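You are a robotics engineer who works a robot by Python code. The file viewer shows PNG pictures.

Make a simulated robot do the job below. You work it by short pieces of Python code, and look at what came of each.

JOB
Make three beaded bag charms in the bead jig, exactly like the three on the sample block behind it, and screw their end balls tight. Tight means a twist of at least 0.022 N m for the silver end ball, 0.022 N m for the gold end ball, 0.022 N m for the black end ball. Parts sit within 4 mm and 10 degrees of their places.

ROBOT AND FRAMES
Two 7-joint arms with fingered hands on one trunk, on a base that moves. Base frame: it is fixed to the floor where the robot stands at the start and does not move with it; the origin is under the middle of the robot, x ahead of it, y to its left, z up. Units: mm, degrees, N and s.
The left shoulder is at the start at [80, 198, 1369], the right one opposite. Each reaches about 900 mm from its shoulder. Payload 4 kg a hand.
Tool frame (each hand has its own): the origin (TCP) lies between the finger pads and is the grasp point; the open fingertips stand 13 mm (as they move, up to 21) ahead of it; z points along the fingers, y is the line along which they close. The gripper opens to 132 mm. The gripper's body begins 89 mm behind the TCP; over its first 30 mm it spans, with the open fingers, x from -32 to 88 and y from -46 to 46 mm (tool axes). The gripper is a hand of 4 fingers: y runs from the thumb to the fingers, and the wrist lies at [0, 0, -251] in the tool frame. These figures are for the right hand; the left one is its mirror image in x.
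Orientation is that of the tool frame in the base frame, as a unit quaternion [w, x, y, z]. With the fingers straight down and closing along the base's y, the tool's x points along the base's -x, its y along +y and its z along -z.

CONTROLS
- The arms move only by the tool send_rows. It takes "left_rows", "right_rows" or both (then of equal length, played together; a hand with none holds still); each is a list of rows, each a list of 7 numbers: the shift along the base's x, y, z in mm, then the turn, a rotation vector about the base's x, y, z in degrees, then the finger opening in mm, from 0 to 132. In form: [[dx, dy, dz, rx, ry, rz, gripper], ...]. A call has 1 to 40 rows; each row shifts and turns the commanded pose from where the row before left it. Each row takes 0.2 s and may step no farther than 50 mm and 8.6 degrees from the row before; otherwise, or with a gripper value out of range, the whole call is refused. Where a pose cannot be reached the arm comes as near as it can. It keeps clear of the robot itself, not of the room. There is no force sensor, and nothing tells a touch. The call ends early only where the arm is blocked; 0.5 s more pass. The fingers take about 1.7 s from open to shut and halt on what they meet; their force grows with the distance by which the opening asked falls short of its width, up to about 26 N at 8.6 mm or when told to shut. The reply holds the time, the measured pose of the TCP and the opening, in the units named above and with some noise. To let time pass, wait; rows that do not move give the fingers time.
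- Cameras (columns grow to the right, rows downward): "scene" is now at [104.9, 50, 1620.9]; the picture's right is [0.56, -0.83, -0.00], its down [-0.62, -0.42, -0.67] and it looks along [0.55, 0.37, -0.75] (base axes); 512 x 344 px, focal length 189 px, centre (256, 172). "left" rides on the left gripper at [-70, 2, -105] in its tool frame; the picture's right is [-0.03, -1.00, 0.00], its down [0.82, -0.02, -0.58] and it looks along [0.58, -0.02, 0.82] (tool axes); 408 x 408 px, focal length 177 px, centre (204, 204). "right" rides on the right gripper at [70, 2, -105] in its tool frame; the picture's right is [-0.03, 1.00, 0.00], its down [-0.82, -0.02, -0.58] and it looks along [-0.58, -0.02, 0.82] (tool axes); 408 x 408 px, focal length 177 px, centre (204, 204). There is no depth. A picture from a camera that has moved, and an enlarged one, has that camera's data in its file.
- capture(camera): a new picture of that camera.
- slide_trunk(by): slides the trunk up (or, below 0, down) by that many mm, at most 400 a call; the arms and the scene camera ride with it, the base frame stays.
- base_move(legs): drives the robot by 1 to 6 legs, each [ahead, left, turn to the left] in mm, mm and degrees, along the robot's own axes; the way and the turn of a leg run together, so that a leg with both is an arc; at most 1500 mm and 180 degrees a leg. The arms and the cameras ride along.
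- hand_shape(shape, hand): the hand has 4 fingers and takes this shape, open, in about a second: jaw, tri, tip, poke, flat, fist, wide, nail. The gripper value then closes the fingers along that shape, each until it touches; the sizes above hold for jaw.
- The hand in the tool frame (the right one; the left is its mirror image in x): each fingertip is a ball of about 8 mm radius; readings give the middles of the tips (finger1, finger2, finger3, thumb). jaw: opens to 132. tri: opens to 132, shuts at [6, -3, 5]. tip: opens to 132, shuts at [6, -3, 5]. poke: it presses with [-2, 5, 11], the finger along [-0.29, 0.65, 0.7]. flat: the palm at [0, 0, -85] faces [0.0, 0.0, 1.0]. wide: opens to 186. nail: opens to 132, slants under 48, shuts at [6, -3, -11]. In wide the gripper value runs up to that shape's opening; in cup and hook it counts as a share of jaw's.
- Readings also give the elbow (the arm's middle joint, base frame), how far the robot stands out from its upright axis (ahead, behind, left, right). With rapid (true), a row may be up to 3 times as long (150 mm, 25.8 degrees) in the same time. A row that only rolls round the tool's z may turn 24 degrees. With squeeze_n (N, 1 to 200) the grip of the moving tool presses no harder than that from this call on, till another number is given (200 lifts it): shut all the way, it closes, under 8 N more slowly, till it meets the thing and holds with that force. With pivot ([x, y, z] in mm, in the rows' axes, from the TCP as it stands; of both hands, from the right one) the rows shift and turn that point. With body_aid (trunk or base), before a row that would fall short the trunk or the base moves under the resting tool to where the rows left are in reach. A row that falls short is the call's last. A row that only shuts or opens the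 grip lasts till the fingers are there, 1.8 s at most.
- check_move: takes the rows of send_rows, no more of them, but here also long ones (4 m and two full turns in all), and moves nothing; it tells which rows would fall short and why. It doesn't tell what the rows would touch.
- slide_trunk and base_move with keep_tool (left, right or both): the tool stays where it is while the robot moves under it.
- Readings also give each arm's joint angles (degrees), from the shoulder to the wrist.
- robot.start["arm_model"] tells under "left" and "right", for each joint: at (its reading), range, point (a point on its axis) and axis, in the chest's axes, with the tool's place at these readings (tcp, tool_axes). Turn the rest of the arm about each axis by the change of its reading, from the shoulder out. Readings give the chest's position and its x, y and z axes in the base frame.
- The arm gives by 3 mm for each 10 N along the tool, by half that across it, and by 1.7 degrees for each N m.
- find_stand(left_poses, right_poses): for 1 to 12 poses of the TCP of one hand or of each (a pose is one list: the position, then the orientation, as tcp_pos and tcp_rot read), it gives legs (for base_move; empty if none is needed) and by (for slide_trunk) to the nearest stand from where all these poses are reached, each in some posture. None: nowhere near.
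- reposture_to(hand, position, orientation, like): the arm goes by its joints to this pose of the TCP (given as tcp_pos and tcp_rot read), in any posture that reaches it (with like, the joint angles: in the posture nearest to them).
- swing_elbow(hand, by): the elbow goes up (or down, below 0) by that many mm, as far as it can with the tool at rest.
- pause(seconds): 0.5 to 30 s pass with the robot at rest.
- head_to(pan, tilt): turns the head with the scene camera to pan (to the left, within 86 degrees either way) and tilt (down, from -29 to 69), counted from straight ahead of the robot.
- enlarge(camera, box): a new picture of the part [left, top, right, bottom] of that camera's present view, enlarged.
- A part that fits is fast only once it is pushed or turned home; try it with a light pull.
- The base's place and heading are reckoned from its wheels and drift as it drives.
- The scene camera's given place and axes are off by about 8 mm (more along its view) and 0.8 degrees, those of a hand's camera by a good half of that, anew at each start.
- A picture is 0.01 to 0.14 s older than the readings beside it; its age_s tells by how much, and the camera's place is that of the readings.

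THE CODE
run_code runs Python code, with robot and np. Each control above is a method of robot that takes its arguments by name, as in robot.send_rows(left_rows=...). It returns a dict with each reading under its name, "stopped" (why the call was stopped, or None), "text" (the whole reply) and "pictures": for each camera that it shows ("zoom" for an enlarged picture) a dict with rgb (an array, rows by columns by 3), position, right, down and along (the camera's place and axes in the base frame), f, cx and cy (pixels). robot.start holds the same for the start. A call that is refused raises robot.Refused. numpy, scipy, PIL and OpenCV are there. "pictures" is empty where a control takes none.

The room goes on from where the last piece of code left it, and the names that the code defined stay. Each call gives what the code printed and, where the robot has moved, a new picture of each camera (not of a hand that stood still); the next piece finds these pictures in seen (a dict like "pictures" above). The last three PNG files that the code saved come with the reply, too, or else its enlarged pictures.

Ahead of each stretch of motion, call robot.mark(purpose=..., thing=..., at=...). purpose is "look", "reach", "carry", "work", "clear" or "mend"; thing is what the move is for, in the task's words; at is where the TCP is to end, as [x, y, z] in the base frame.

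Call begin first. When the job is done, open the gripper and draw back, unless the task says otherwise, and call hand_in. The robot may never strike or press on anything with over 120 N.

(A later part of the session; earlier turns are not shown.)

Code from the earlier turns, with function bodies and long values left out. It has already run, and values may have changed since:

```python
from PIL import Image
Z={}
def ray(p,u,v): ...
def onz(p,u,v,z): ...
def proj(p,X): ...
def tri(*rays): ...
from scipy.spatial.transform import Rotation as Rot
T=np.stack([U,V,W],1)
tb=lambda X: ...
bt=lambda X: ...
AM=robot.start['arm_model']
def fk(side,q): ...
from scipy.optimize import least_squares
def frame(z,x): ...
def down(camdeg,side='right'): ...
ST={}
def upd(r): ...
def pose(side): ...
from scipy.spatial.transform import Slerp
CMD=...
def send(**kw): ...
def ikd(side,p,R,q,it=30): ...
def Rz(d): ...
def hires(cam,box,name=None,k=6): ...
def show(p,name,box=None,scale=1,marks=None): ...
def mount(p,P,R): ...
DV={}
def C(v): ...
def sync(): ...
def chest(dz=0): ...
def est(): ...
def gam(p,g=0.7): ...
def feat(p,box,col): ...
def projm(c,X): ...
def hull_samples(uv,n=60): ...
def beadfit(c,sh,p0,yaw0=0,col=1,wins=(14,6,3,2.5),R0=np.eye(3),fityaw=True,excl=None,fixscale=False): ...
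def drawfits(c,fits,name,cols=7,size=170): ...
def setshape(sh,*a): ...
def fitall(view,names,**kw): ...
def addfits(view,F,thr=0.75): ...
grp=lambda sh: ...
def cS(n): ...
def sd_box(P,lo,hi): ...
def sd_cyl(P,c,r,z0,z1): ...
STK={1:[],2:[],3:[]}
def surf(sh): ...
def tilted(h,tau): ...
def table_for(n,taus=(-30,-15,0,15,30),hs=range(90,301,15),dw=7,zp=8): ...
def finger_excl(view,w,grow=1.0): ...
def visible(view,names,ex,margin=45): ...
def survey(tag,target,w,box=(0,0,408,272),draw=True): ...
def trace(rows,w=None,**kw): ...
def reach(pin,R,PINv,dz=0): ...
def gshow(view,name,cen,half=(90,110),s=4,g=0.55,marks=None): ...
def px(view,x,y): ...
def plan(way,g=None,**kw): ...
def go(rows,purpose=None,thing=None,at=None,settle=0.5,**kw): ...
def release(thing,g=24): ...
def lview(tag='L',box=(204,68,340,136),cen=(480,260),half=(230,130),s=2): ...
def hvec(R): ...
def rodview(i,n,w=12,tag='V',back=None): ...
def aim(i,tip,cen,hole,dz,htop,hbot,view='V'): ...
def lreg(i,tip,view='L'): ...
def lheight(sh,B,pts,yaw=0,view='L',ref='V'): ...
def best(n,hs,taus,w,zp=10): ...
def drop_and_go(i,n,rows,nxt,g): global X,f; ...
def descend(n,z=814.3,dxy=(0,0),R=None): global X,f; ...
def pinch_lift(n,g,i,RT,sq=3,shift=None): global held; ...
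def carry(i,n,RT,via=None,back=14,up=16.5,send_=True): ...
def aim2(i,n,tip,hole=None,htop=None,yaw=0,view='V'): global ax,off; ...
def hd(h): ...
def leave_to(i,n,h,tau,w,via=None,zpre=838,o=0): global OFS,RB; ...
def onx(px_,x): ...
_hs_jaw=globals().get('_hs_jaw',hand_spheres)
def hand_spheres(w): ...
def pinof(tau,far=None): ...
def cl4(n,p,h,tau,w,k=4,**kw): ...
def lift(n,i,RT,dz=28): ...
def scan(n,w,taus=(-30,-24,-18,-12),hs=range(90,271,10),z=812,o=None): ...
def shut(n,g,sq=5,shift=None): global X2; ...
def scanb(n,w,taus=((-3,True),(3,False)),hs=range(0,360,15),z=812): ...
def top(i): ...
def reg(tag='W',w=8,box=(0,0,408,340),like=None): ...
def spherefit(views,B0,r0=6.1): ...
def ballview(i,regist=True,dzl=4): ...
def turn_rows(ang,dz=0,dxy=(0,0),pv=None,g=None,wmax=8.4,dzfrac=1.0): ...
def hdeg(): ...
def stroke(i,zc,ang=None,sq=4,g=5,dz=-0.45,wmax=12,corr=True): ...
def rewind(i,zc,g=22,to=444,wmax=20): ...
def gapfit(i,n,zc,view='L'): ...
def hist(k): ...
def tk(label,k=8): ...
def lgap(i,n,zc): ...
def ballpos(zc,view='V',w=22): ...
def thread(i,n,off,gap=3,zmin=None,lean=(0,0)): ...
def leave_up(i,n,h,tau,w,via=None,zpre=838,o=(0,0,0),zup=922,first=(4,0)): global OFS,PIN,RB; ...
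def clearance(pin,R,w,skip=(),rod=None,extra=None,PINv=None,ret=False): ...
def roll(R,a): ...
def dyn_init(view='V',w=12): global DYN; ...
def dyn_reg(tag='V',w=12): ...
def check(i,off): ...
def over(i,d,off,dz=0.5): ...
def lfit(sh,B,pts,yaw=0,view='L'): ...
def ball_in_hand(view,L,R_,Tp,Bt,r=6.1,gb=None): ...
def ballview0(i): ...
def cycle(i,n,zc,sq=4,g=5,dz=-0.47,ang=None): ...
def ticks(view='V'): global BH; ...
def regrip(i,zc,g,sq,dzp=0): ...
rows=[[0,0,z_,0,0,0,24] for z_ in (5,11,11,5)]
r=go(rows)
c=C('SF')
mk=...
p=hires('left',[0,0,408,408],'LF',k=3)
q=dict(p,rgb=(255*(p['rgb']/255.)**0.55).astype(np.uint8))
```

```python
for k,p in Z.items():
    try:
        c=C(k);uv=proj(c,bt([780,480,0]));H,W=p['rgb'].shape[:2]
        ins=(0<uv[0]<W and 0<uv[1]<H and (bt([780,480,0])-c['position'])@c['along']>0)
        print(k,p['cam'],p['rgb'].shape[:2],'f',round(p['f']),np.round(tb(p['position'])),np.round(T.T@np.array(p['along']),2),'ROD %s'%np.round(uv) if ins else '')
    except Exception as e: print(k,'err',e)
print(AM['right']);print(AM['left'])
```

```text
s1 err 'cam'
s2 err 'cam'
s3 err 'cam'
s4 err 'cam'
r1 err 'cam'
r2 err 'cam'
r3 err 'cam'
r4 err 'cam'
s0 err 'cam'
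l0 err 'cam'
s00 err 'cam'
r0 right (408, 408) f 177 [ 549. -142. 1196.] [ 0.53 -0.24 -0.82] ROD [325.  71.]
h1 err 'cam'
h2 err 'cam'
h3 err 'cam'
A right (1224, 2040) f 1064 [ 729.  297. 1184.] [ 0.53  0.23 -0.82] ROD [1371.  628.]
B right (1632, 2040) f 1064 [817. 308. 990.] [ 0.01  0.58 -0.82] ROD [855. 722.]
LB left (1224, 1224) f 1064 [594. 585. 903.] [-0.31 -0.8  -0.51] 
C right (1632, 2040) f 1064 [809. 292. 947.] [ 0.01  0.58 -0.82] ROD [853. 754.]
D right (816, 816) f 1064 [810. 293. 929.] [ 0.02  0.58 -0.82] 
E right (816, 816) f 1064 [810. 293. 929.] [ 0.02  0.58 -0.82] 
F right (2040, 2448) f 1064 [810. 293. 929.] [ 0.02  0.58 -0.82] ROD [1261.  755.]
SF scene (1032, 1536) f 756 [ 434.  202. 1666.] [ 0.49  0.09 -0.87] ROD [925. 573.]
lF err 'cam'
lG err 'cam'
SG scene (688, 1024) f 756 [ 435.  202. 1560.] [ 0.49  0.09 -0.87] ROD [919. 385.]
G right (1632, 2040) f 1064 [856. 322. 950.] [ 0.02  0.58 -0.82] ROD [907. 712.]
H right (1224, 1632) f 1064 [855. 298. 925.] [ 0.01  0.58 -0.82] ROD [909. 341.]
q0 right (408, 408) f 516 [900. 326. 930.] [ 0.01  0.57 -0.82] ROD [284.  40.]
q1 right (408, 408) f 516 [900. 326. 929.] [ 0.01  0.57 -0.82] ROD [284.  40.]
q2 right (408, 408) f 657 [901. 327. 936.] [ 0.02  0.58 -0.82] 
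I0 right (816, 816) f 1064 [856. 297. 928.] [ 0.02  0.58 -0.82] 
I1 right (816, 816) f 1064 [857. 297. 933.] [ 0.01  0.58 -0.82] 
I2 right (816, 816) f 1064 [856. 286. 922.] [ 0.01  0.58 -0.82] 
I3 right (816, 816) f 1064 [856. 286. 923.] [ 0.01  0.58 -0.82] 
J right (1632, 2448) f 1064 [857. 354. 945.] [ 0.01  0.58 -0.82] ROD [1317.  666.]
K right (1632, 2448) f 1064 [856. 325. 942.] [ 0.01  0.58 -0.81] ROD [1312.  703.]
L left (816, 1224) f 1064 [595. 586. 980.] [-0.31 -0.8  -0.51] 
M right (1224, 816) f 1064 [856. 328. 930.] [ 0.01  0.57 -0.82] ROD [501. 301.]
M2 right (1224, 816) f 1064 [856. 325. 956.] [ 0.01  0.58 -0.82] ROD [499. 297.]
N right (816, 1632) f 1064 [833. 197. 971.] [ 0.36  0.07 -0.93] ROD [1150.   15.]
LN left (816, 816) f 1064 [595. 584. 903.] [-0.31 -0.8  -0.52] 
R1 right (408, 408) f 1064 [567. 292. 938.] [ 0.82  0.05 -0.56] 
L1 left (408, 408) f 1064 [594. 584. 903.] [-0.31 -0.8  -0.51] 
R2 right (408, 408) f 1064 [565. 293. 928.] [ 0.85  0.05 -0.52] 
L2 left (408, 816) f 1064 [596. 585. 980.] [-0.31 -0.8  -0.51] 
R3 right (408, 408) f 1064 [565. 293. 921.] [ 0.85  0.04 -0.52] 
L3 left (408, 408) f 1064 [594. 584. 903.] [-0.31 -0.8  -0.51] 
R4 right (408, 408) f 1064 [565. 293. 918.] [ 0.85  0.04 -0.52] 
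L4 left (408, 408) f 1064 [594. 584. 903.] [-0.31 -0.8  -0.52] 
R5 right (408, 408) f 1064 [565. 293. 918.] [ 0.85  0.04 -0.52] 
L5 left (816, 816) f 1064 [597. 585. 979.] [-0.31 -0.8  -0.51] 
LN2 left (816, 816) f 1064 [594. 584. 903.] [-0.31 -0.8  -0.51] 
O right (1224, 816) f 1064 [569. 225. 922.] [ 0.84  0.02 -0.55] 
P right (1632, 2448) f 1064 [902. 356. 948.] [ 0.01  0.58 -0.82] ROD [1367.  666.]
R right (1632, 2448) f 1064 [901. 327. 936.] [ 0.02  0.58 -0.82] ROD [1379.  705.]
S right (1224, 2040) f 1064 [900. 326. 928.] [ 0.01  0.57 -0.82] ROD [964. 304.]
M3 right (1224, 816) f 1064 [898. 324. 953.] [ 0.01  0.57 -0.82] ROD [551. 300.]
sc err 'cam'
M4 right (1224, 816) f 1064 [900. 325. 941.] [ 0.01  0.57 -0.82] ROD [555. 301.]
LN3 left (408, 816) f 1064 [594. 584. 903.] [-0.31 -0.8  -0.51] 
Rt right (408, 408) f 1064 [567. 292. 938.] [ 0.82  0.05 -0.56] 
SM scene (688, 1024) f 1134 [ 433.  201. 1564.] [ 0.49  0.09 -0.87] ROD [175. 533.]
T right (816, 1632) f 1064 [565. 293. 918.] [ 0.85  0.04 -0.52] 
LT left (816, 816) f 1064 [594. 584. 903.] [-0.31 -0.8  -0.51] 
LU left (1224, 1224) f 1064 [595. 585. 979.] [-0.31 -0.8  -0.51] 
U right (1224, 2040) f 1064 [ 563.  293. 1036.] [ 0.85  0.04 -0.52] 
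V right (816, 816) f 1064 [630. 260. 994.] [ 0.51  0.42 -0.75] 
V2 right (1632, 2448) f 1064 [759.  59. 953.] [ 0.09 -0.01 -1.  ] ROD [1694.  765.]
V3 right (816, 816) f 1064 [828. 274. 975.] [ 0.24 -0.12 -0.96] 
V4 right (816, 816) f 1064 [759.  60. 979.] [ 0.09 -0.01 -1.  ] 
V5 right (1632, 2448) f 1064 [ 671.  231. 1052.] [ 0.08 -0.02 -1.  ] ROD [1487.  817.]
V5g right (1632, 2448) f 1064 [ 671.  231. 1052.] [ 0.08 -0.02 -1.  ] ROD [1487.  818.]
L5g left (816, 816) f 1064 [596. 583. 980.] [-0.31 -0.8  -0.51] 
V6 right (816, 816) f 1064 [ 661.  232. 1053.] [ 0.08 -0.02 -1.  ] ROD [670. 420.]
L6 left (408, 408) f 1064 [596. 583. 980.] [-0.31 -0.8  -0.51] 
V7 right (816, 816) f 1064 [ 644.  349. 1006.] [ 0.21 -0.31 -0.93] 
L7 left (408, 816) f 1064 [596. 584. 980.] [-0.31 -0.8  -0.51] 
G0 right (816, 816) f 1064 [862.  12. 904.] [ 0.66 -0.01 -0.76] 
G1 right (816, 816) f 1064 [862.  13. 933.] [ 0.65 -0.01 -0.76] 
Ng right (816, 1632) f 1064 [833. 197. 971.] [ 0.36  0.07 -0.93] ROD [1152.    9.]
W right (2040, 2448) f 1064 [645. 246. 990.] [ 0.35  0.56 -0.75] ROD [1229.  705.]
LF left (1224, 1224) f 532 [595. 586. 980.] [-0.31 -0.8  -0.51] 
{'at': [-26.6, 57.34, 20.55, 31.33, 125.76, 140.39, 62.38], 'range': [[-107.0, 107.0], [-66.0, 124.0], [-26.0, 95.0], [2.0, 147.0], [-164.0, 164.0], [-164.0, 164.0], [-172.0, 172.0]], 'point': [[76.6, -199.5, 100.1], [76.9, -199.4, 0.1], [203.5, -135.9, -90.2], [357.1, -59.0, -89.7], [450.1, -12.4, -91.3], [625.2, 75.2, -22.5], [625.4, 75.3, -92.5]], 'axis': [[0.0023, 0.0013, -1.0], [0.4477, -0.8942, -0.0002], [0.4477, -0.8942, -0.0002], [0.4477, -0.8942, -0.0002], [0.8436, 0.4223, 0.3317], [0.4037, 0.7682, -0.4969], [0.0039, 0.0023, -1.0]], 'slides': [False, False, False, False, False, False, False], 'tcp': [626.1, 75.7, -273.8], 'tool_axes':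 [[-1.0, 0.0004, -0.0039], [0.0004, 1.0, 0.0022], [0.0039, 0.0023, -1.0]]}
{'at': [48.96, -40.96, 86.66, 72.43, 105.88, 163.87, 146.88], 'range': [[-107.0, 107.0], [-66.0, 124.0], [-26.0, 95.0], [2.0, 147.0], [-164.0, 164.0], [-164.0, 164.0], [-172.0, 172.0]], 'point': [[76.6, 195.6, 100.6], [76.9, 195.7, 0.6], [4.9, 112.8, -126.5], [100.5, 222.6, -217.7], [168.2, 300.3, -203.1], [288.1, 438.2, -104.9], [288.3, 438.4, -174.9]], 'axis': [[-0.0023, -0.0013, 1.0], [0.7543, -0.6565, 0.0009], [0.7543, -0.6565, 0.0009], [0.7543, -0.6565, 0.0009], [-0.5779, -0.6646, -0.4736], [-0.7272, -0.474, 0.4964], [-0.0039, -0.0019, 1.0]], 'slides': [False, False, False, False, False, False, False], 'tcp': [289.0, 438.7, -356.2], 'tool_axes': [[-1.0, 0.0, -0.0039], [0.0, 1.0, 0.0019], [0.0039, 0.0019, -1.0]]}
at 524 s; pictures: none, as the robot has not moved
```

```python
ims=[]
for k in ['J','K','P','R','S','M4']:
    c=C(k);uv=proj(c,bt([780,480,0]));gshow(k,'t',uv,half=(110,110),s=2,g=0.45);ims.append(Image.open('t.png').copy())
M=Image.new('RGB',(1320,880));[M.paste(a,(440*(j%3),440*(j//3))) for j,a in enumerate(ims)];M.save('rods.png')
p=robot.start['pictures']['scene'];q=dict(p,rgb=(255*(p['rgb']/255.)**0.55).astype(np.uint8));show(q,'s0',scale=2.5)
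p=Z['P'];q=dict(p,rgb=(255*(p['rgb']/255.)**0.5).astype(np.uint8));show(q,'pp',scale=0.55,marks={'rod':proj(C('P'),bt([780,480,0]))})
for k in ['s1','s2','s3','s4','s0','s00','h1','h2','h3','sc','lF','lG','l0']:
    p=Z[k];print(k,p['rgb'].shape,round(p['f']),np.round(tb(p['position'])),np.round(T.T@np.array(p['along']),2))
```

```text
s1 (344, 512, 3) 1204 [ 116.    6. 1621.] [ 0.65  0.13 -0.75]
s2 (344, 512, 3) 1204 [ 116.    6. 1621.] [ 0.65  0.13 -0.75]
s3 (344, 512, 3) 1382 [ 116.    6. 1621.] [ 0.65  0.13 -0.75]
s4 (344, 512, 3) 2015 [ 116.    6. 1621.] [ 0.65  0.13 -0.75]
s0 (344, 512, 3) 691 [ 116.    6. 1621.] [ 0.65  0.13 -0.75]
s00 (344, 512, 3) 189 [ 116.    6. 1621.] [ 0.65  0.13 -0.75]
h1 (344, 512, 3) 1204 [ 116.    6. 1621.] [ 0.65  0.13 -0.75]
h2 (408, 408, 3) 362 [ 358. -210. 1184.] [ 0.53 -0.24 -0.82]
h3 (344, 512, 3) 1000 [ 116.    6. 1621.] [ 0.65  0.13 -0.75]
sc (344, 512, 3) 1612 [ 435.  202. 1563.] [ 0.49  0.09 -0.87]
lF (408, 408, 3) 177 [595. 584. 903.] [-0.31 -0.8  -0.51]
lG (408, 408, 3) 1064 [595. 584. 903.] [-0.31 -0.8  -0.51]
l0 (408, 408, 3) 177 [ 504.  270. 1115.] [-0.54  0.21 -0.82]
at 524 s; pictures: rods.png, s0.png, pp.png
```

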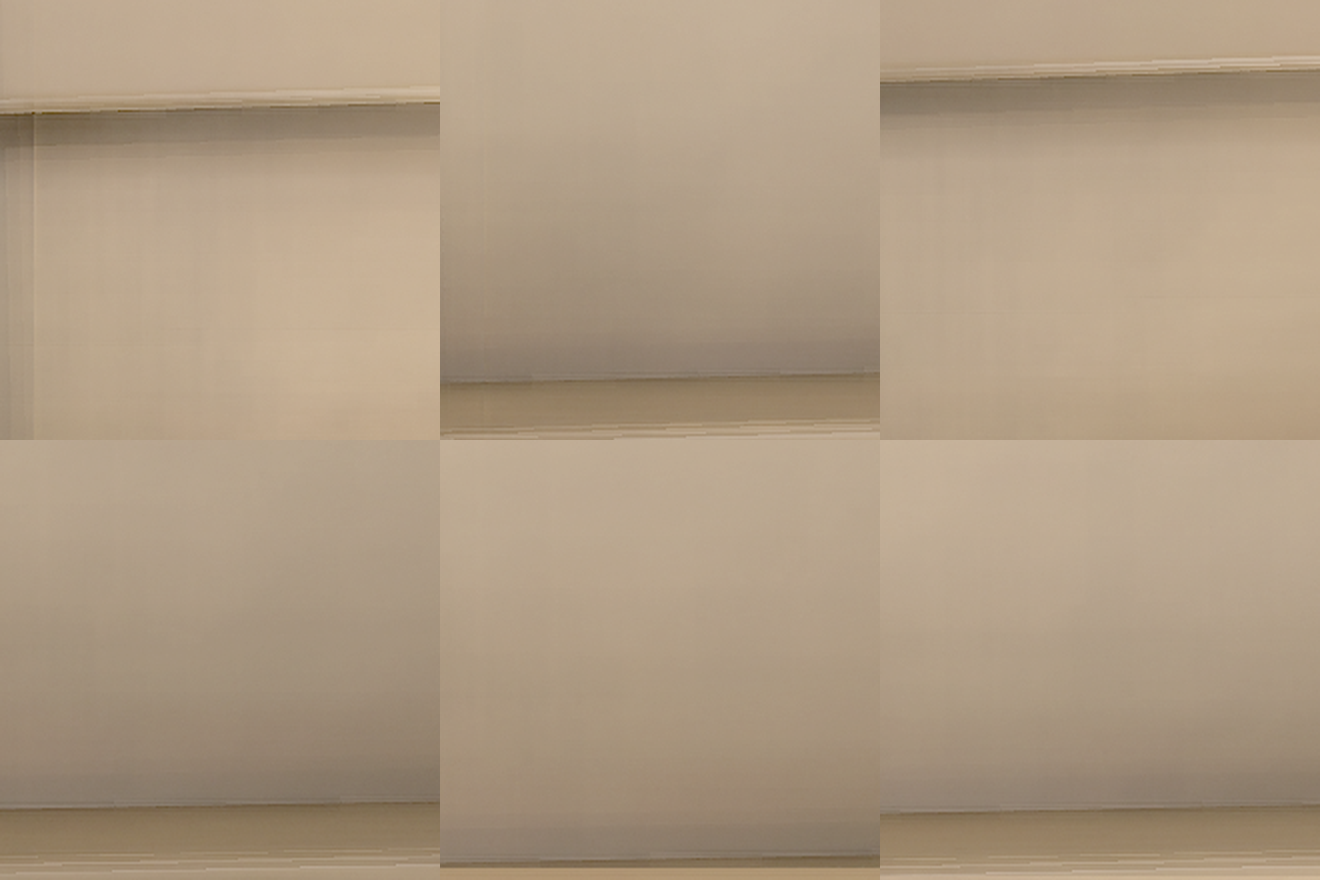

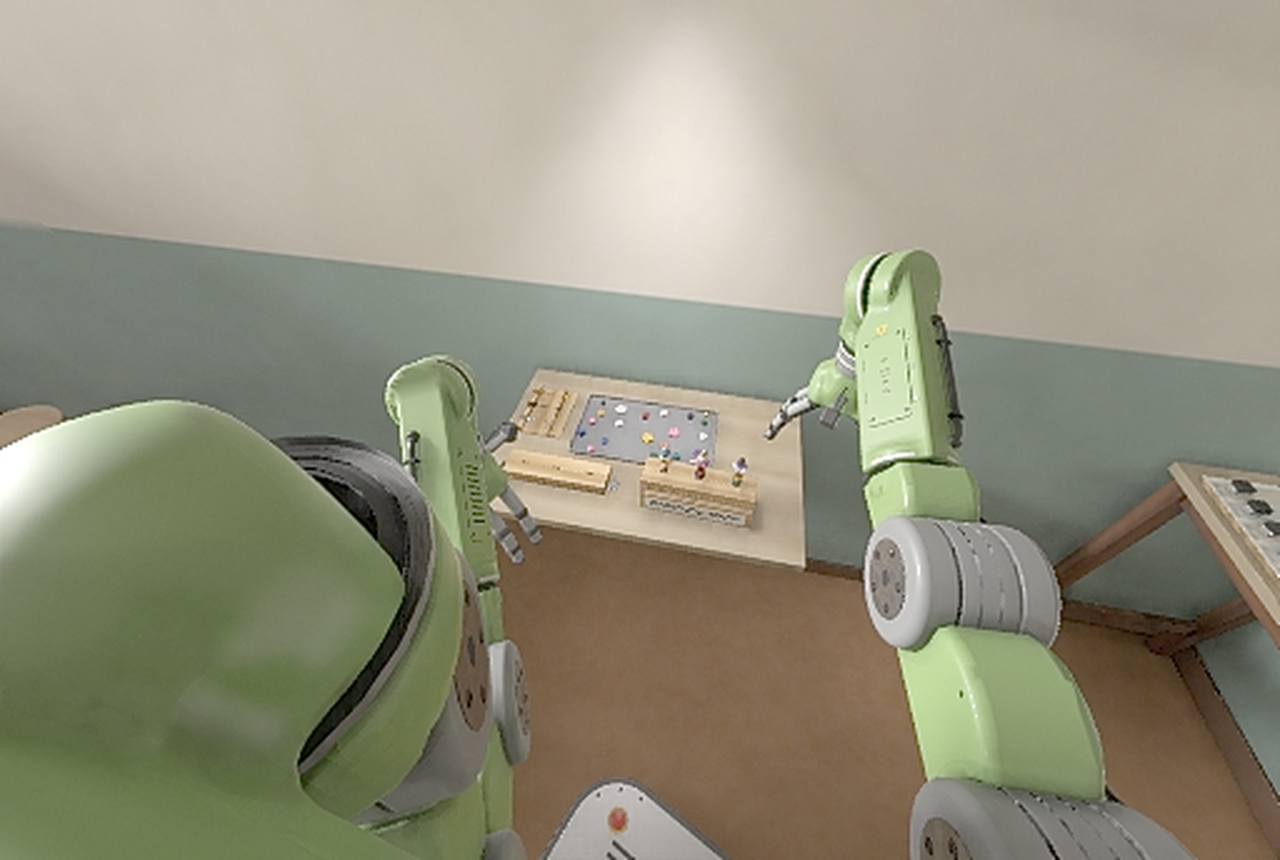

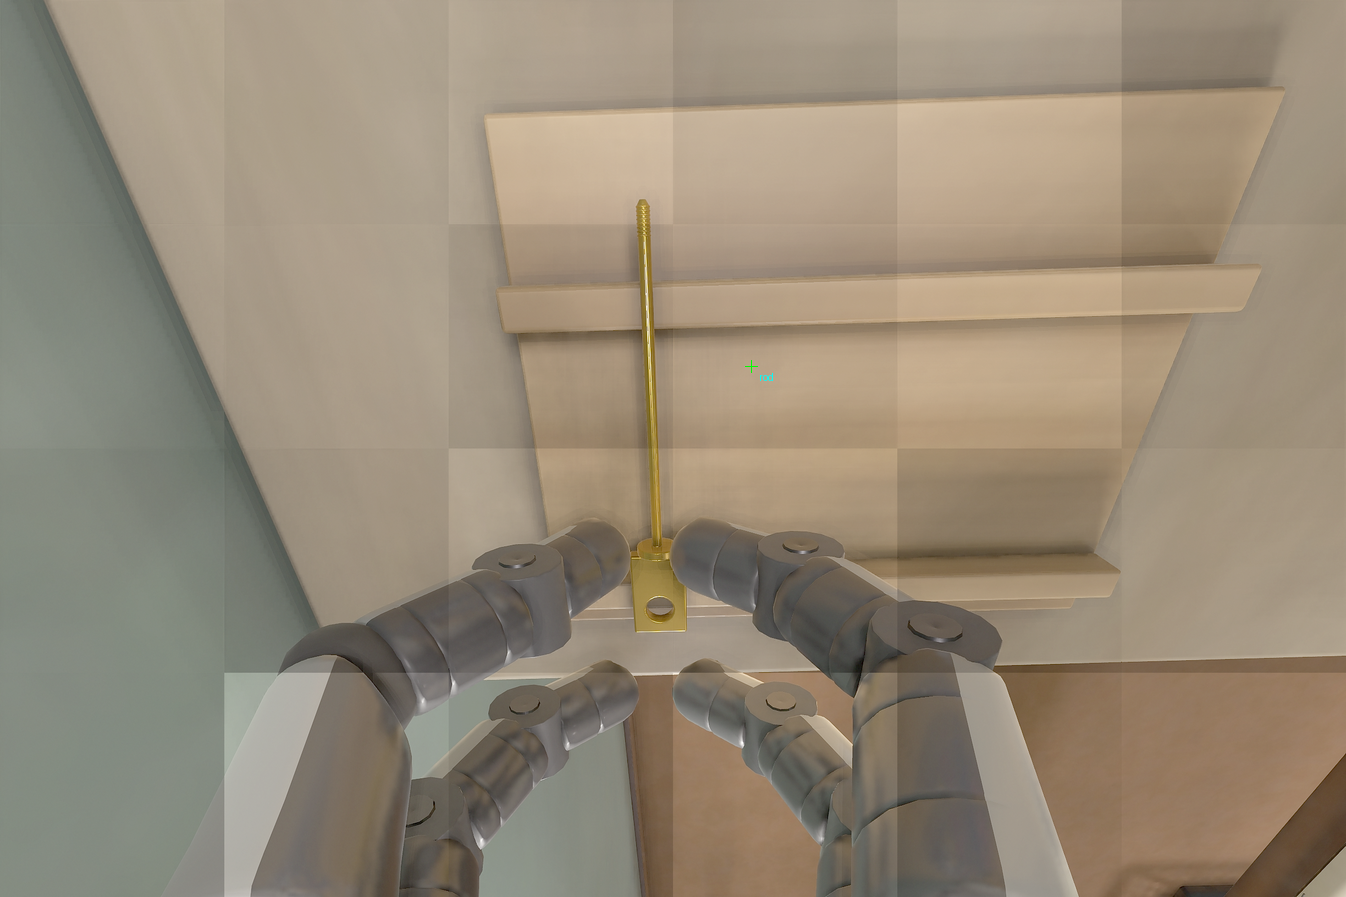

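```python
for k,s in(('lG',2.4),('lF',2.4)):
    p=Z[k];q=dict(p,rgb=(255*(p['rgb']/255.)**0.5).astype(np.uint8));show(q,k.lower(),scale=s,marks={'rod':proj(p,bt([780,480,0]))})
print(proj(C('LF'),bt([780,480,0])))
```

```text
[-28.25  42.97]
at 524 s; pictures: lg.png, lf.png
```

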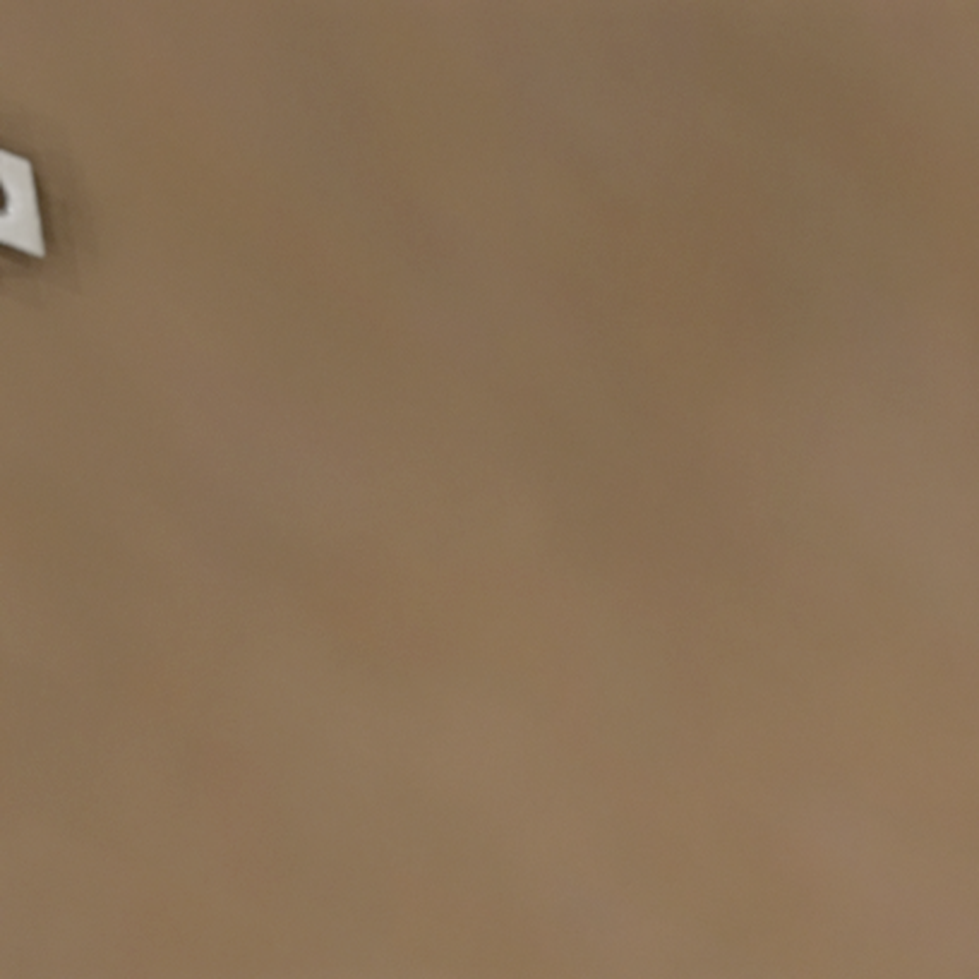

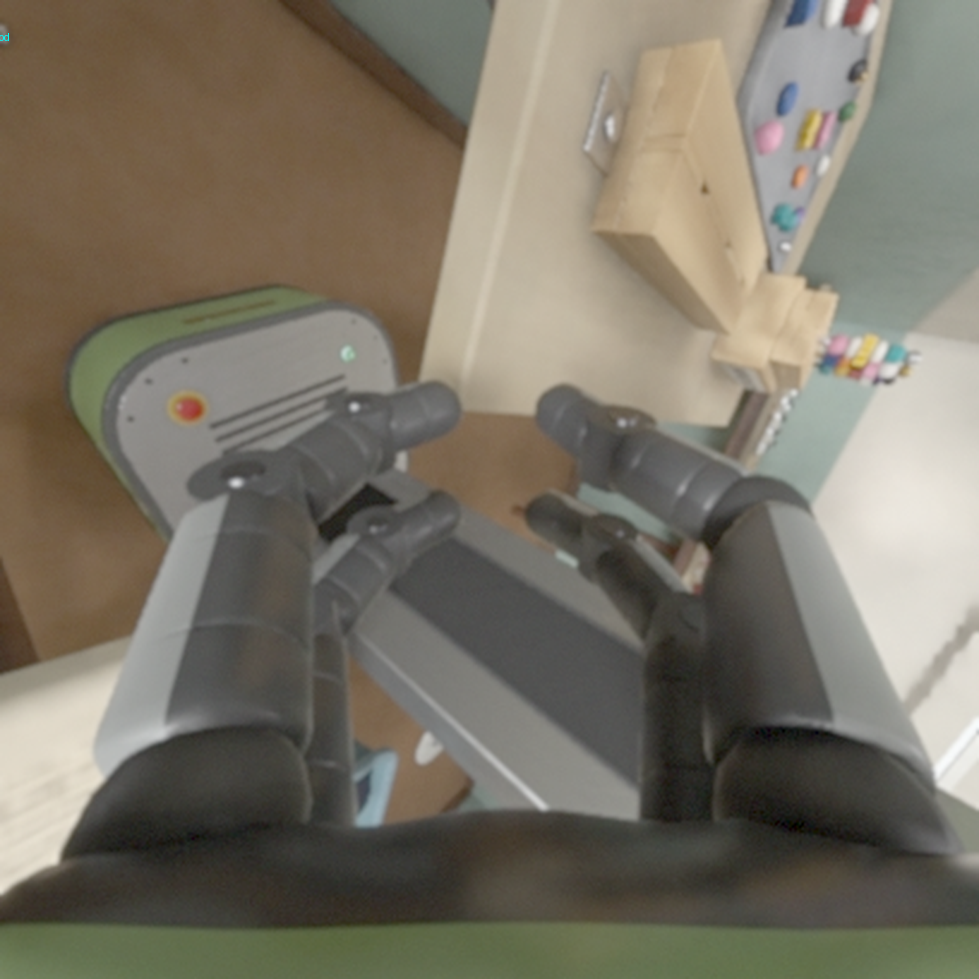

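```python
cs,cl=C('SF'),C('LF')
def tr2(a,b):
    r1=ray(cs,a[0]/0.95,a[1]/0.95);r2=ray(cl,b[0]/0.85,b[1]/0.85);X=tri(r1,r2);return X
for n,a,b in(('estop',(877,753),(178,417)),('sidecorner',(716,733),(152,594)),('tabcorner',(769,575),(362,383))):
    X=tr2(a,b);print(n,X if not isinstance(X,tuple) else (tb(X[0]),X[1:]), tb(X) if not isinstance(X,tuple) else '')
p=Z['lG'];pts=[tb(onz(p,x/2.4,y/2.4,3)) for x,y in((30,160),(45,256),(0,148),(0,240))];print(pts)
print('end edge',pts[1]-pts[0],'sides',pts[2]-pts[0],pts[3]-pts[1])
for a in((0,588),(360,657),(716,733),(690,820)):
    print([np.round(tb(onz(cs,a[0]/0.95,a[1]/0.95,z))) for z in(700,750)])
print('leg foot',tb(onz(cs,783/0.95,773/0.95,0)),'stool feet',tb(onz(cs,250/0.95,398/0.95,0)),tb(onz(cs,182/0.95,518/0.95,0)),'skirting',tb(onz(cs,600/0.95,413/0.95,0)),tb(onz(cs,800/0.95,447/0.95,0)))
```

```text
estop (array([398.68, 353.55, 243.33]), ([10.255790564623364, 10.255790564623327],)) 
sidecorner (array([394.  , 501.94, 670.16]), ([7.57514228385594, 7.575142283856078],)) 
tabcorner (array([563.4 , 462.59, 798.53]), ([5.759951551562316, 5.759951551562339],)) 
[array([787.86, 466.66,   3.  ]), array([773.41, 465.6 ,   3.  ]), array([787.33, 470.56,   3.  ]), array([772.41, 471.53,   3.  ])]
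end edge [-14.44  -1.06   0.  ] sides [-0.53  3.9   0.  ] [-1.    5.92 -0.  ]
[array([ 382., 1460.,  700.]), array([ 384., 1395.,  750.])]
[array([390., 957., 700.]), array([392., 918., 750.])]
[array([390., 498., 700.]), array([392., 483., 750.])]
[array([305., 497., 700.]), array([311., 482., 750.])]
leg foot [316.21 559.28   0.  ] stool feet [ 853.2 2136.2   -0. ] [ 552.84 2086.7     0.  ] skirting [ 971.77 1246.08    0.  ] [974.14 726.36   0.  ]
at 524 s; pictures: none, as the robot has not moved
```

```python
def grid(p,name,s=2.4,z=0,us=range(-800,1001,200),vs=range(-800,1201,200),g=0.5):
    q=dict(p,rgb=(255*(p['rgb']/255.)**g).astype(np.uint8));mk={}
    for u in us:
        for v in vs:
            X=bt([u,v,z])
            if (X-p['position'])@p['along']>50: mk['%d,%d'%(u/100,v/100)]=proj(p,X)
    show(q,name,scale=s,marks=mk)
grid(Z['l0'],'l0');grid(C('LF'),'lf',s=0.85)
cc,Cm=chest()
for a in((832,850),(822,780),(835,735),(870,703),(940,680),(1010,660),(1055,672),(1080,705),(1108,800)):
    X=onz(cs,a[0]/0.95,a[1]/0.95,245);print(np.round(Cm.T@(X-cc))[:2],end=' ')
print()
for a in((335,373),(348,240),(376,0),(362,383)):
    o,d=ray(cl,a[0]/0.85,a[1]/0.85);o=tb(o);d=T.T@d;print(o+d*(463-o[1])/d[1])
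```

```text
[ 16. 238.] [114. 239.] [174. 207.] [206. 139.] [210.  12.] [ 208. -117.] [ 169. -190.] [ 108. -215.] [ -36. -214.] 
[568.92 463.   780.66]
[623.72 463.   776.85]
[704.55 463.   774.16]
[569.32 463.   801.64]
at 524 s; pictures: l0.png, lf.png
```

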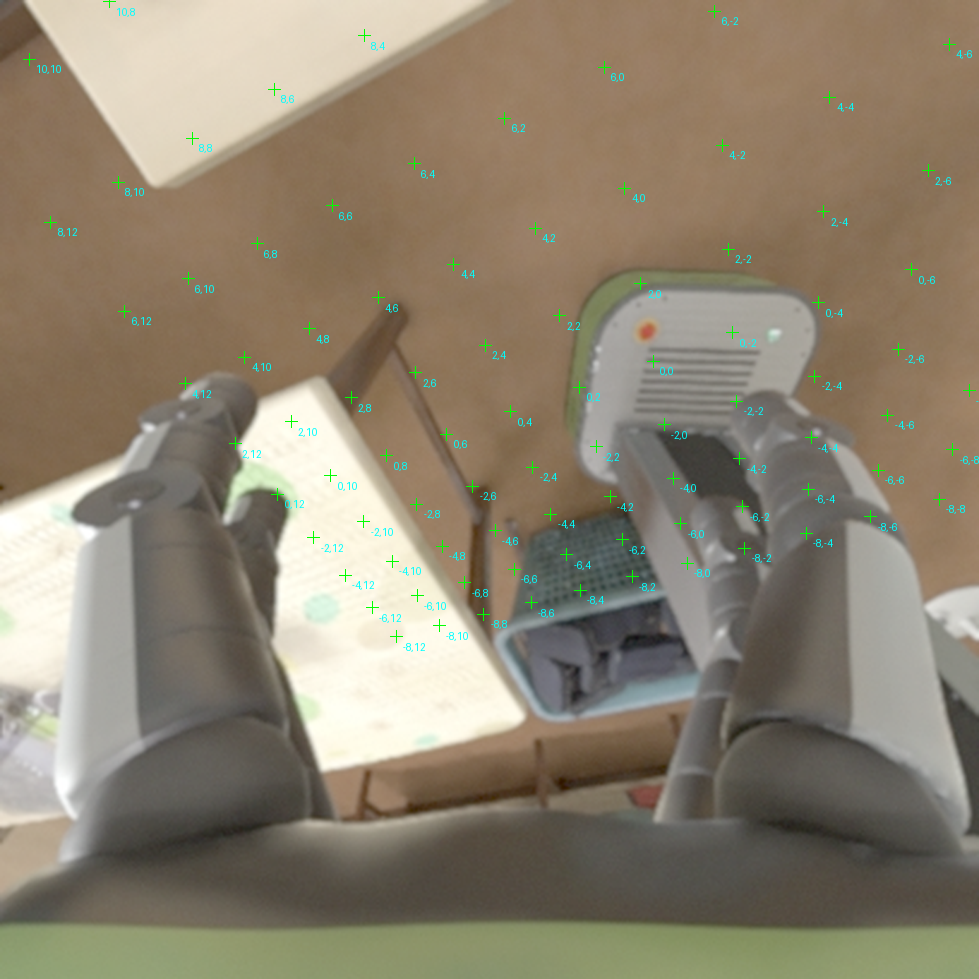

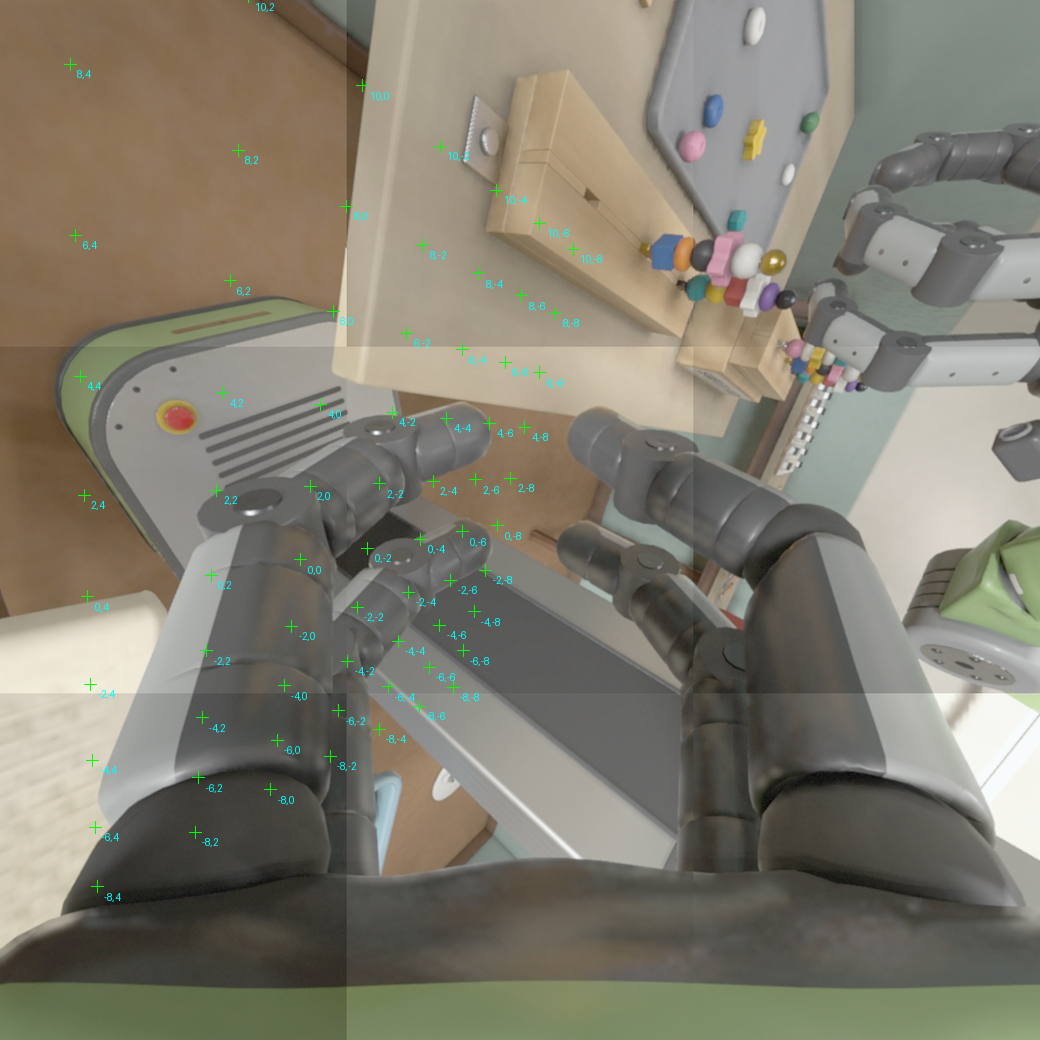

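```python
def standfr(cu,cv,psi,cz): return np.array([cu,cv,cz],float),Rz(psi)
def ikS(side,st,P,R,q,it=60):
    c,Cm=st;return ikd(side,Cm.T@(np.array(P,float)-c),Cm.T@R,q,it=it)
qR=np.array(ST['right_joint angles']);qL=np.array(ST['left_joint angles'])
for psi,SR in((70,(425,170)),):
    c=np.array(SR)-(Rz(psi)@[77,-198,0])[:2];print('centre',c)
    for cz in(610,640):
        st=standfr(*c,psi,cz);R=down(97);P=np.array([778.5,484,9])-R@[-18,0,-11]
        for q0 in([20,50,5,10,100,70,140],[20,50,5,10,100,70,-140],[20,50,5,10,-100,-70,40],[20,50,5,10,-100,-70,-60]):
            q,e=ikS('right',st,P,R,q0);print(cz,np.round(q),round(e,1))
```

```text
centre [212.61 165.36]
610 [ 27.  31.  -9.  60. 150.  99. 172.] 42.2
610 [  27.   16.   34.   24.  154.   88. -169.] 0.0
610 [ 27.  17.  33.  25.  26. -88.  62.] 0.0
610 [  30.   15.   61.    2. -164.   84. -172.] 239.7
640 [ 27.  34.  -9.  50. 154.  89. 172.] 54.6
640 [  27.   24.   21.   25.  156.   82. -167.] 0.0
640 [  40.   75.  -13.   16. -164.  164. -172.] 579.2
640 [  29.   21.   50.    2. -164.   76. -171.] 222.5
at 524 s; pictures: none, as the robot has not moved
```

```python
for a in((270,297),(150,315),(57,390),(310,303),(100,480),(150,550)):
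    X=onz(cl,a[0]/0.85,a[1]/0.85,40);print(np.round(Cm.T@(X-cc))[:2],end=' ')
print()
ENV={'top':([565,-235,775],[1015,463,801]),'stuff':([640,-113,800],[935,435,912]),'samp':([640,-113,800],[720,113,965]),'side':([-420,490,630],[398,1500,755]),
     'leg':([305,535,0],[375,600,700]),'stretch':([-400,545,120],[350,590,300]),'wall':([972,-2000,0],[1200,3000,2500]),'basket':([-900,50,0],[-450,520,450]),'floor':([-3000,-3000,-100],[3000,3000,0])}
def arm_spheres(side,q,w=24):
    P,R,pts,_=fk(side,q);S=[]
    def cap(a,b,r0,r1,n=5): S.extend([[*(a+(b-a)*t),r0+(r1-r0)*t] for t in np.linspace(0,1,n)])
    cap(pts[0],pts[1],100,100,2);cap(pts[1],pts[2],75,72);cap(pts[2],pts[3],72,68);cap(pts[3],pts[5],62,60,7);cap(pts[5],pts[6],60,50,2)
    H=hand_spheres(w).copy() if side=='right' else _hs_jaw(w)*[-1,1,1,1]
    return np.r_[np.array(S),np.c_[P+H[:,:3]@R.T,H[:,3]]]
def envclear(side,q,st,w=24,skip=()):
    c,Cm=st;S=arm_spheres(side,q,w);W=c+S[:,:3]@Cm.T;out={}
    for k,(lo,hi) in ENV.items():
        if k not in skip: out[k]=(sd_box(W,lo,hi)-S[:,3]).min()
    Pb=S[:,:3]+[0,0,c[2]];out['base']=(sd_box(Pb,[-175,-160,-200],[150,160,160])-100-S[:,3]).min()
    return out
def simpath(side,st,q,way,n=12,w=24,skip=(),lab=''):
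    P,R,_,_=fk(side,q);c,Cm=st;P=c+Cm@P;R=Cm@R;worst={};em=0
    for P1,R1 in way:
        P1=np.array(P1,float);sl=Slerp([0,1],Rot.from_matrix([R,R1]))
        for s in np.linspace(0,1,n+1)[1:]:
            q,e=ikS(side,st,P+(P1-P)*s,sl(s).as_matrix(),q,it=12);em=max(em,e)
            for k,v in envclear(side,q,st,w,skip).items(): worst[k]=min(worst.get(k,1e9),v)
        P,R=P1,R1
    print(lab,side,np.round(q),'err %.1f'%em,[(k,round(v)) for k,v in sorted(worst.items(),key=lambda x:x[1])[:4]]);return q
def simtrunk(side,q,cu,cv,psi,z0,z1,w=24,skip=()):
    worst={}
    for z in np.linspace(z0,z1,30):
        for k,v in envclear(side,q,standfr(cu,cv,psi,z),w,skip).items(): worst[k]=min(worst.get(k,1e9),v)
    print('trunk',z0,z1,side,[(k,round(v)) for k,v in sorted(worst.items(),key=lambda x:x[1])[:4]])
psi=70;SR=np.array([422,165]);cB=SR-(Rz(psi)@[77,-198,0])[:2];print(cB)
st=standfr(*cB,psi,1432)
FOLD=(np.array([455,392,915.]),down(275))
q1=simpath('right',st,qR,[FOLD],lab='fold')
simtrunk('right',q1,*cB,psi,1432,832)
st2=standfr(*cB,psi,832)
q2=simpath('right',st2,q1,[((560,440,305),down(335)),((680,480,298),down(395)),((776,502,290),down(457))],lab='reach')
simtrunk('right',q2,*cB,psi,832,632)
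q3=simpath('right',standfr(*cB,psi,632),q2,[((776,502,-2),down(457))],lab='down',skip=('floor',))
qP=np.array([95,-35,72,62,110,140,150.]);P,R,pts,_=fk('left',qP);print(P,R[:,2],pts[5])
x=R[:,0].copy();RL=frame([0,0,-1],x);PL=np.array([55,505,-425.])
qP,e=ikd('left',PL,RL,qP,it=60);print(np.round(qP),e,fk('left',qP)[2][[2,3,5]],'x',RL[:,0])
simtrunk('left',qP,*cB,psi,1432,632)
```

```text
[ 223. -133.] [230.  58.] [156. 213.] [ 200. -206.] [  8. 232.] [-148.  231.] 
[209.61 160.36]
fold right [-12. -38.  35. 107. 133. 130.  30.] err 0.0 [('stuff', 129), ('top', 143), ('side', 174), ('samp', 199)]
trunk 1432 832 right [('top', 43), ('side', 53), ('base', 101), ('leg', 104)]
reach right [  26.    9.   46.   29.  148.  103. -172.] err 10.4 [('top', 45), ('side', 72), ('base', 104), ('leg', 105)]
trunk 832 632 right [('top', 42), ('floor', 93), ('base', 116), ('stuff', 117)]
down right [  26.   24.   22.   24.  156.   83. -167.] err 0.0 [('top', 48), ('base', 117), ('stuff', 127), ('wall', 129)]
[ -13.35  485.26 -475.53] [-0.24 -0.2  -0.95] [  47.76  535.26 -236.95]
[ 94. -39.  70.  81. 121. 147. 149.] 3.4523495927974085e-12 [[  84.73   91.45 -130.81]
 [  76.47  209.57 -255.27]
 [  55.08  505.02 -173.7 ]] x [-0.84 -0.54  0.  ]
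trunk 1432 632 left [('side', 11), ('base', 54), ('stretch', 67), ('basket', 142)]
at 524 s; pictures: none, as the robot has not moved
```

```python
pL=robot.capture(camera='left')['pictures']['left'];PLh,RLh=pose('left');MLp,MLR=mount(pL,PLh,RLh);print(MLp,MLR)
stW=standfr(335,173,25.2,1355)
rgL=np.array(AM['left']['range'])
def lcam(q,st):
    P,R,_,_=fk('left',q);c,Cm=st;P=c+Cm@P;R=Cm@R;return P,R,P+R@MLp,(R@MLR.T)
def lpix(q,st,X):
    P,R,t,Rc=lcam(q,st);d=(np.array(X)-t)@Rc;return 204+177*d[:2]/d[2]
CAM=np.array([672,600,888.])
def costL(q):
    P,R,t,Rc=lcam(q,stW);res=list((t-CAM)/[8,8,4])
    for X,dz in(([679,369,828],0),([679,369,910],0),([679,369,836],77),([679,369,925],77)):
        u,v=lpix(q,stW,np.array(X)-[0,0,dz]);res+=[max(0,v-135)/3,max(0,30-v)/3,max(0,abs(u-204)-150)/3]
    res+=list(np.maximum(0,np.abs(q-rgL.mean(1))-(rgL[:,1]-rgL[:,0])/2+22)/2)
    H=_hs_jaw(19)*[-1,1,1,1];W=P+H[:,:3]@R.T
    res+=[max(0,35-(sd_box(W,*ENV['top'])-H[:,3]).min())/3,max(0,490-(W[:,1]-H[:,3]).min())/3]
    return np.r_[res,(q-qP)/200]
for q0 in(qL,qP,np.array([25,0,35,50,140,120,120.]),np.array([25,0,35,50,100,120,60.])):
    s=least_squares(costL,q0);q=s.x;P,R,t,Rc=lcam(q,stW)
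    print(np.round(q),'cost %.1f'%s.cost,'TCP',np.round(P),'z',R[:,2],'cam',np.round(t),[np.round(lpix(q,stW,X)) for X in([679,369,828],[679,369,910],[679,369,836-77],[679,369,925-77])])
```

```text
[ -68.58    2.22 -107.8 ] [[-0.03 -1.   -0.  ]
 [ 0.82 -0.02 -0.58]
 [ 0.58 -0.02  0.82]]
[ 25.  14.  33.  21. 152. 154. 150.] cost 36.7 TCP [616. 520. 832.] z [ 0.   -0.86 -0.51] cam [685. 611. 891.] [array([266.,  81.]), array([358.,  75.]), array([212.,  85.]), array([285.,  80.])]
[ 25.  14.  33.  21. 152. 154. 150.] cost 36.7 TCP [616. 520. 832.] z [ 0.   -0.86 -0.51] cam [685. 611. 891.] [array([266.,  81.]), array([358.,  75.]), array([212.,  85.]), array([285.,  80.])]
[ 25.  14.  33.  21. 152. 154. 150.] cost 36.7 TCP [616. 520. 832.] z [ 0.   -0.86 -0.51] cam [685. 611. 891.] [array([266.,  81.]), array([358.,  75.]), array([212.,  85.]), array([285.,  80.])]
[ -8.  38.  -4.  24.  69. 103.  84.] cost 12.2 TCP [688. 755. 861.] z [-0.32  0.92 -0.21] cam [657. 634. 888.] [array([293., 136.]), array([230., 136.]), array([354., 135.]), array([277., 136.])]
at 524 s; pictures: none, as the robot has not moved
```

```python
qOBS=np.array([25,14,33,21,152,154,150.])
for dq in([4,0,0,0,0,0,0],[4,0,0,0,0,0,-45],[4,0,0,0,0,0,-80],[6,-4,2,0,0,0,-45]):
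    q=qP+dq;P,R,pts,_=fk('left',q);print(np.round(q),np.round(P),np.round(Rz(70)@-R[:,0],2));simtrunk('left',q,*cB,psi,1432,632)
cc,Cm=chest();c0=tb(cc)[:2];psi0=np.degrees(np.arctan2(*(T.T@Cm[:,0])[[1,0]]));print(c0,psi0)
th=np.radians(psi-psi0);V=np.array([[np.sin(th),-(1-np.cos(th))],[1-np.cos(th),np.sin(th)]])/th
leg=np.linalg.solve(V,(Rz(-psi0)@np.r_[cB-c0,0])[:2]);print(leg,np.degrees(th))
for s in np.linspace(0,1,6):
    a=th*s+1e-9;Vs=np.array([[np.sin(a),-(1-np.cos(a))],[1-np.cos(a),np.sin(a)]])/a;c=c0+(Rz(psi0)@np.r_[Vs@leg*s,0])[:2];stt=standfr(*c,psi0+np.degrees(a),1432)
    print(np.round(c),np.round(stt[0]+stt[1]@fk('right',qR)[0]),[(k,round(v)) for k,v in sorted(envclear('left',qL,stt).items(),key=lambda x:x[1])[:2]],[(k,round(v)) for k,v in sorted(envclear('right',qR,stt).items(),key=lambda x:x[1])[:2]])
```

```text
[ 98. -39.  70.  81. 121. 147. 149.] [  34.  503. -425.] [-0.28  0.96 -0.  ]
trunk 1432 632 left [('side', 34), ('base', 54), ('stretch', 90), ('basket', 136)]
[ 98. -39.  70.  81. 121. 147. 104.] [  33.  503. -425.] [0.48 0.88 0.  ]
trunk 1432 632 left [('side', 38), ('base', 54), ('stretch', 94), ('basket', 137)]
[ 98. -39.  70.  81. 121. 147.  69.] [  33.  503. -425.] [0.89 0.45 0.  ]
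trunk 1432 632 left [('base', 54), ('side', 64), ('stretch', 119), ('basket', 139)]
[100. -43.  72.  81. 121. 147. 104.] [  26.  482. -432.] [0.45 0.9  0.01]
trunk 1432 632 left [('side', 50), ('base', 55), ('stretch', 105), ('basket', 147)]
[334.67 175.57] 25.216883420720077
[-98.02  84.24] 44.78311657927992
[335. 176.] [691. 309. 931.] [('stuff', 64), ('top', 94)] [('stuff', 20), ('samp', 129)]
[309. 180.] [640. 368. 931.] [('top', 132), ('side', 141)] [('stuff', 20), ('top', 131)]
[284. 181.] [581. 418. 931.] [('side', 132), ('leg', 187)] [('stuff', 36), ('top', 131)]
[258. 178.] [515. 458. 931.] [('side', 132), ('leg', 187)] [('stuff', 86), ('top', 136)]
[233. 171.] [444. 488. 931.] [('side', 132), ('leg', 201)] [('stuff', 154), ('top', 164)]
[210. 160.] [368. 506. 931.] [('side', 132), ('leg', 242)] [('side', 177), ('samp', 209)]
at 524 s; pictures: none, as the robot has not moved
```

```python
robot.mark(purpose='mend',thing='silver rod on the floor',at=[float(x) for x in bt([368,506,931])])
r=upd(robot.base_move(legs=[[float(leg[0]),float(leg[1]),float(np.degrees(th))]]));print(r['text'])
cc,Cm=chest();c1=tb(cc)[:2];psi1=np.degrees(np.arctan2(*(T.T@Cm[:,0])[[1,0]]));print(c1,psi1)
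```

```text
clock: 527.1
left_tcp_pos: [-76.6, 546.2, 912.7]
left_tcp_rot: [-0.298, 0.645, -0.638, 0.298]
left_opening: 19.1
left_shape: jaw
left_fingertips: [[-18.6, 18.2, 5.3], [17.7, 17.8, 5.4], [17.7, -18.1, 5.6], [-17.5, -18.5, 5.0]]
left_joint angles: [33.4, -20.0, 33.6, 75.3, 152.7, 159.4, 172.9]
left_elbow: [-79.9, 303.0, 1117.6]
right_tcp_pos: [130.4, 609.7, 929.5]
right_tcp_rot: [-0.031, 0.819, -0.571, -0.043]
right_opening: 23.5
right_shape: nail
right_fingertips: [[18.1, 19.7, -10.6], [-18.1, 20.0, -11.1], [-17.9, -19.8, -10.7], [18.3, -20.7, -11.0]]
right_joint angles: [-30.4, -19.2, 32.1, 95.7, 132.3, 128.5, 58.1]
right_elbow: [313.4, 335.8, 1117.5]
trunk travel left (down, up): [-841.0, -1.0]
robot x, y, heading: [129.8, 226.6, 94.4]
stands out: [438.0, 275.0, 438.0, 301.0]
chest position: [132.3, 228.3, 1432.0]
chest axes: [[-0.0789, 0.9969, -0.0019], [-0.9969, -0.0789, 0.0001], [0.0, 0.0019, 1.0]]
head pan, tilt: [-15.0, 59.9]
[209.88 159.93] 71.92526156244035
at 527 s; pictures: scene, right, left
```

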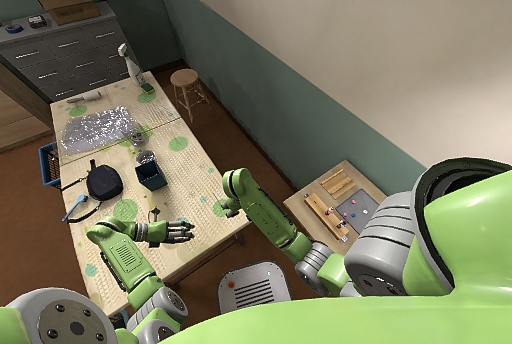

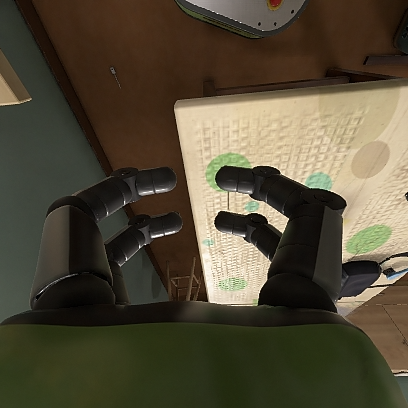

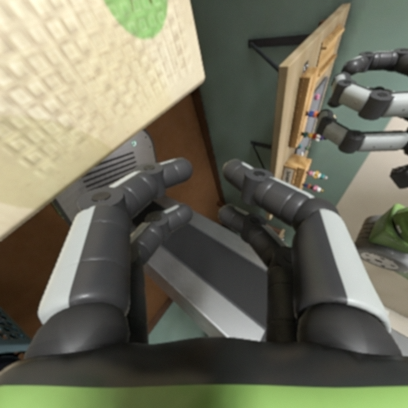

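```python
hires('right',[68,34,136,102],'FR');DV['FR']=np.zeros(6);gshow('FR','fr',(204+72,250),half=(130,130),s=3.5,g=0.45)
hires('left',[136,0,408,272],'FL',k=3);DV['FL']=np.zeros(6);p=Z['FL'];q=dict(p,rgb=(255*(p['rgb']/255.)**0.55).astype(np.uint8));c=C('FL')
show(q,'fl',scale=1.3,marks={'T1':proj(c,bt([565,463,801])),'T2':proj(c,bt([1000,463,801])),'S':proj(c,bt([394,495,720]))})
hires('right',[0,0,408,136],'FR2',k=3);DV['FR2']=np.zeros(6);p=Z['FR2'];q=dict(p,rgb=(255*(p['rgb']/255.)**0.55).astype(np.uint8));c=C('FR2')
show(q,'fr2',scale=1.2,marks={'T1':proj(c,bt([565,463,801])),'rod':proj(c,bt([780,466,2])),'S':proj(c,bt([394,495,720]))})
print(tb(C('FL')['position']),tb(C('FR2')['position']))
```

```text
[ 88.85 629.07 976.67] [ 346.87  431.44 1033.97]
at 527 s; pictures: fr.png, fl.png, fr2.png
```

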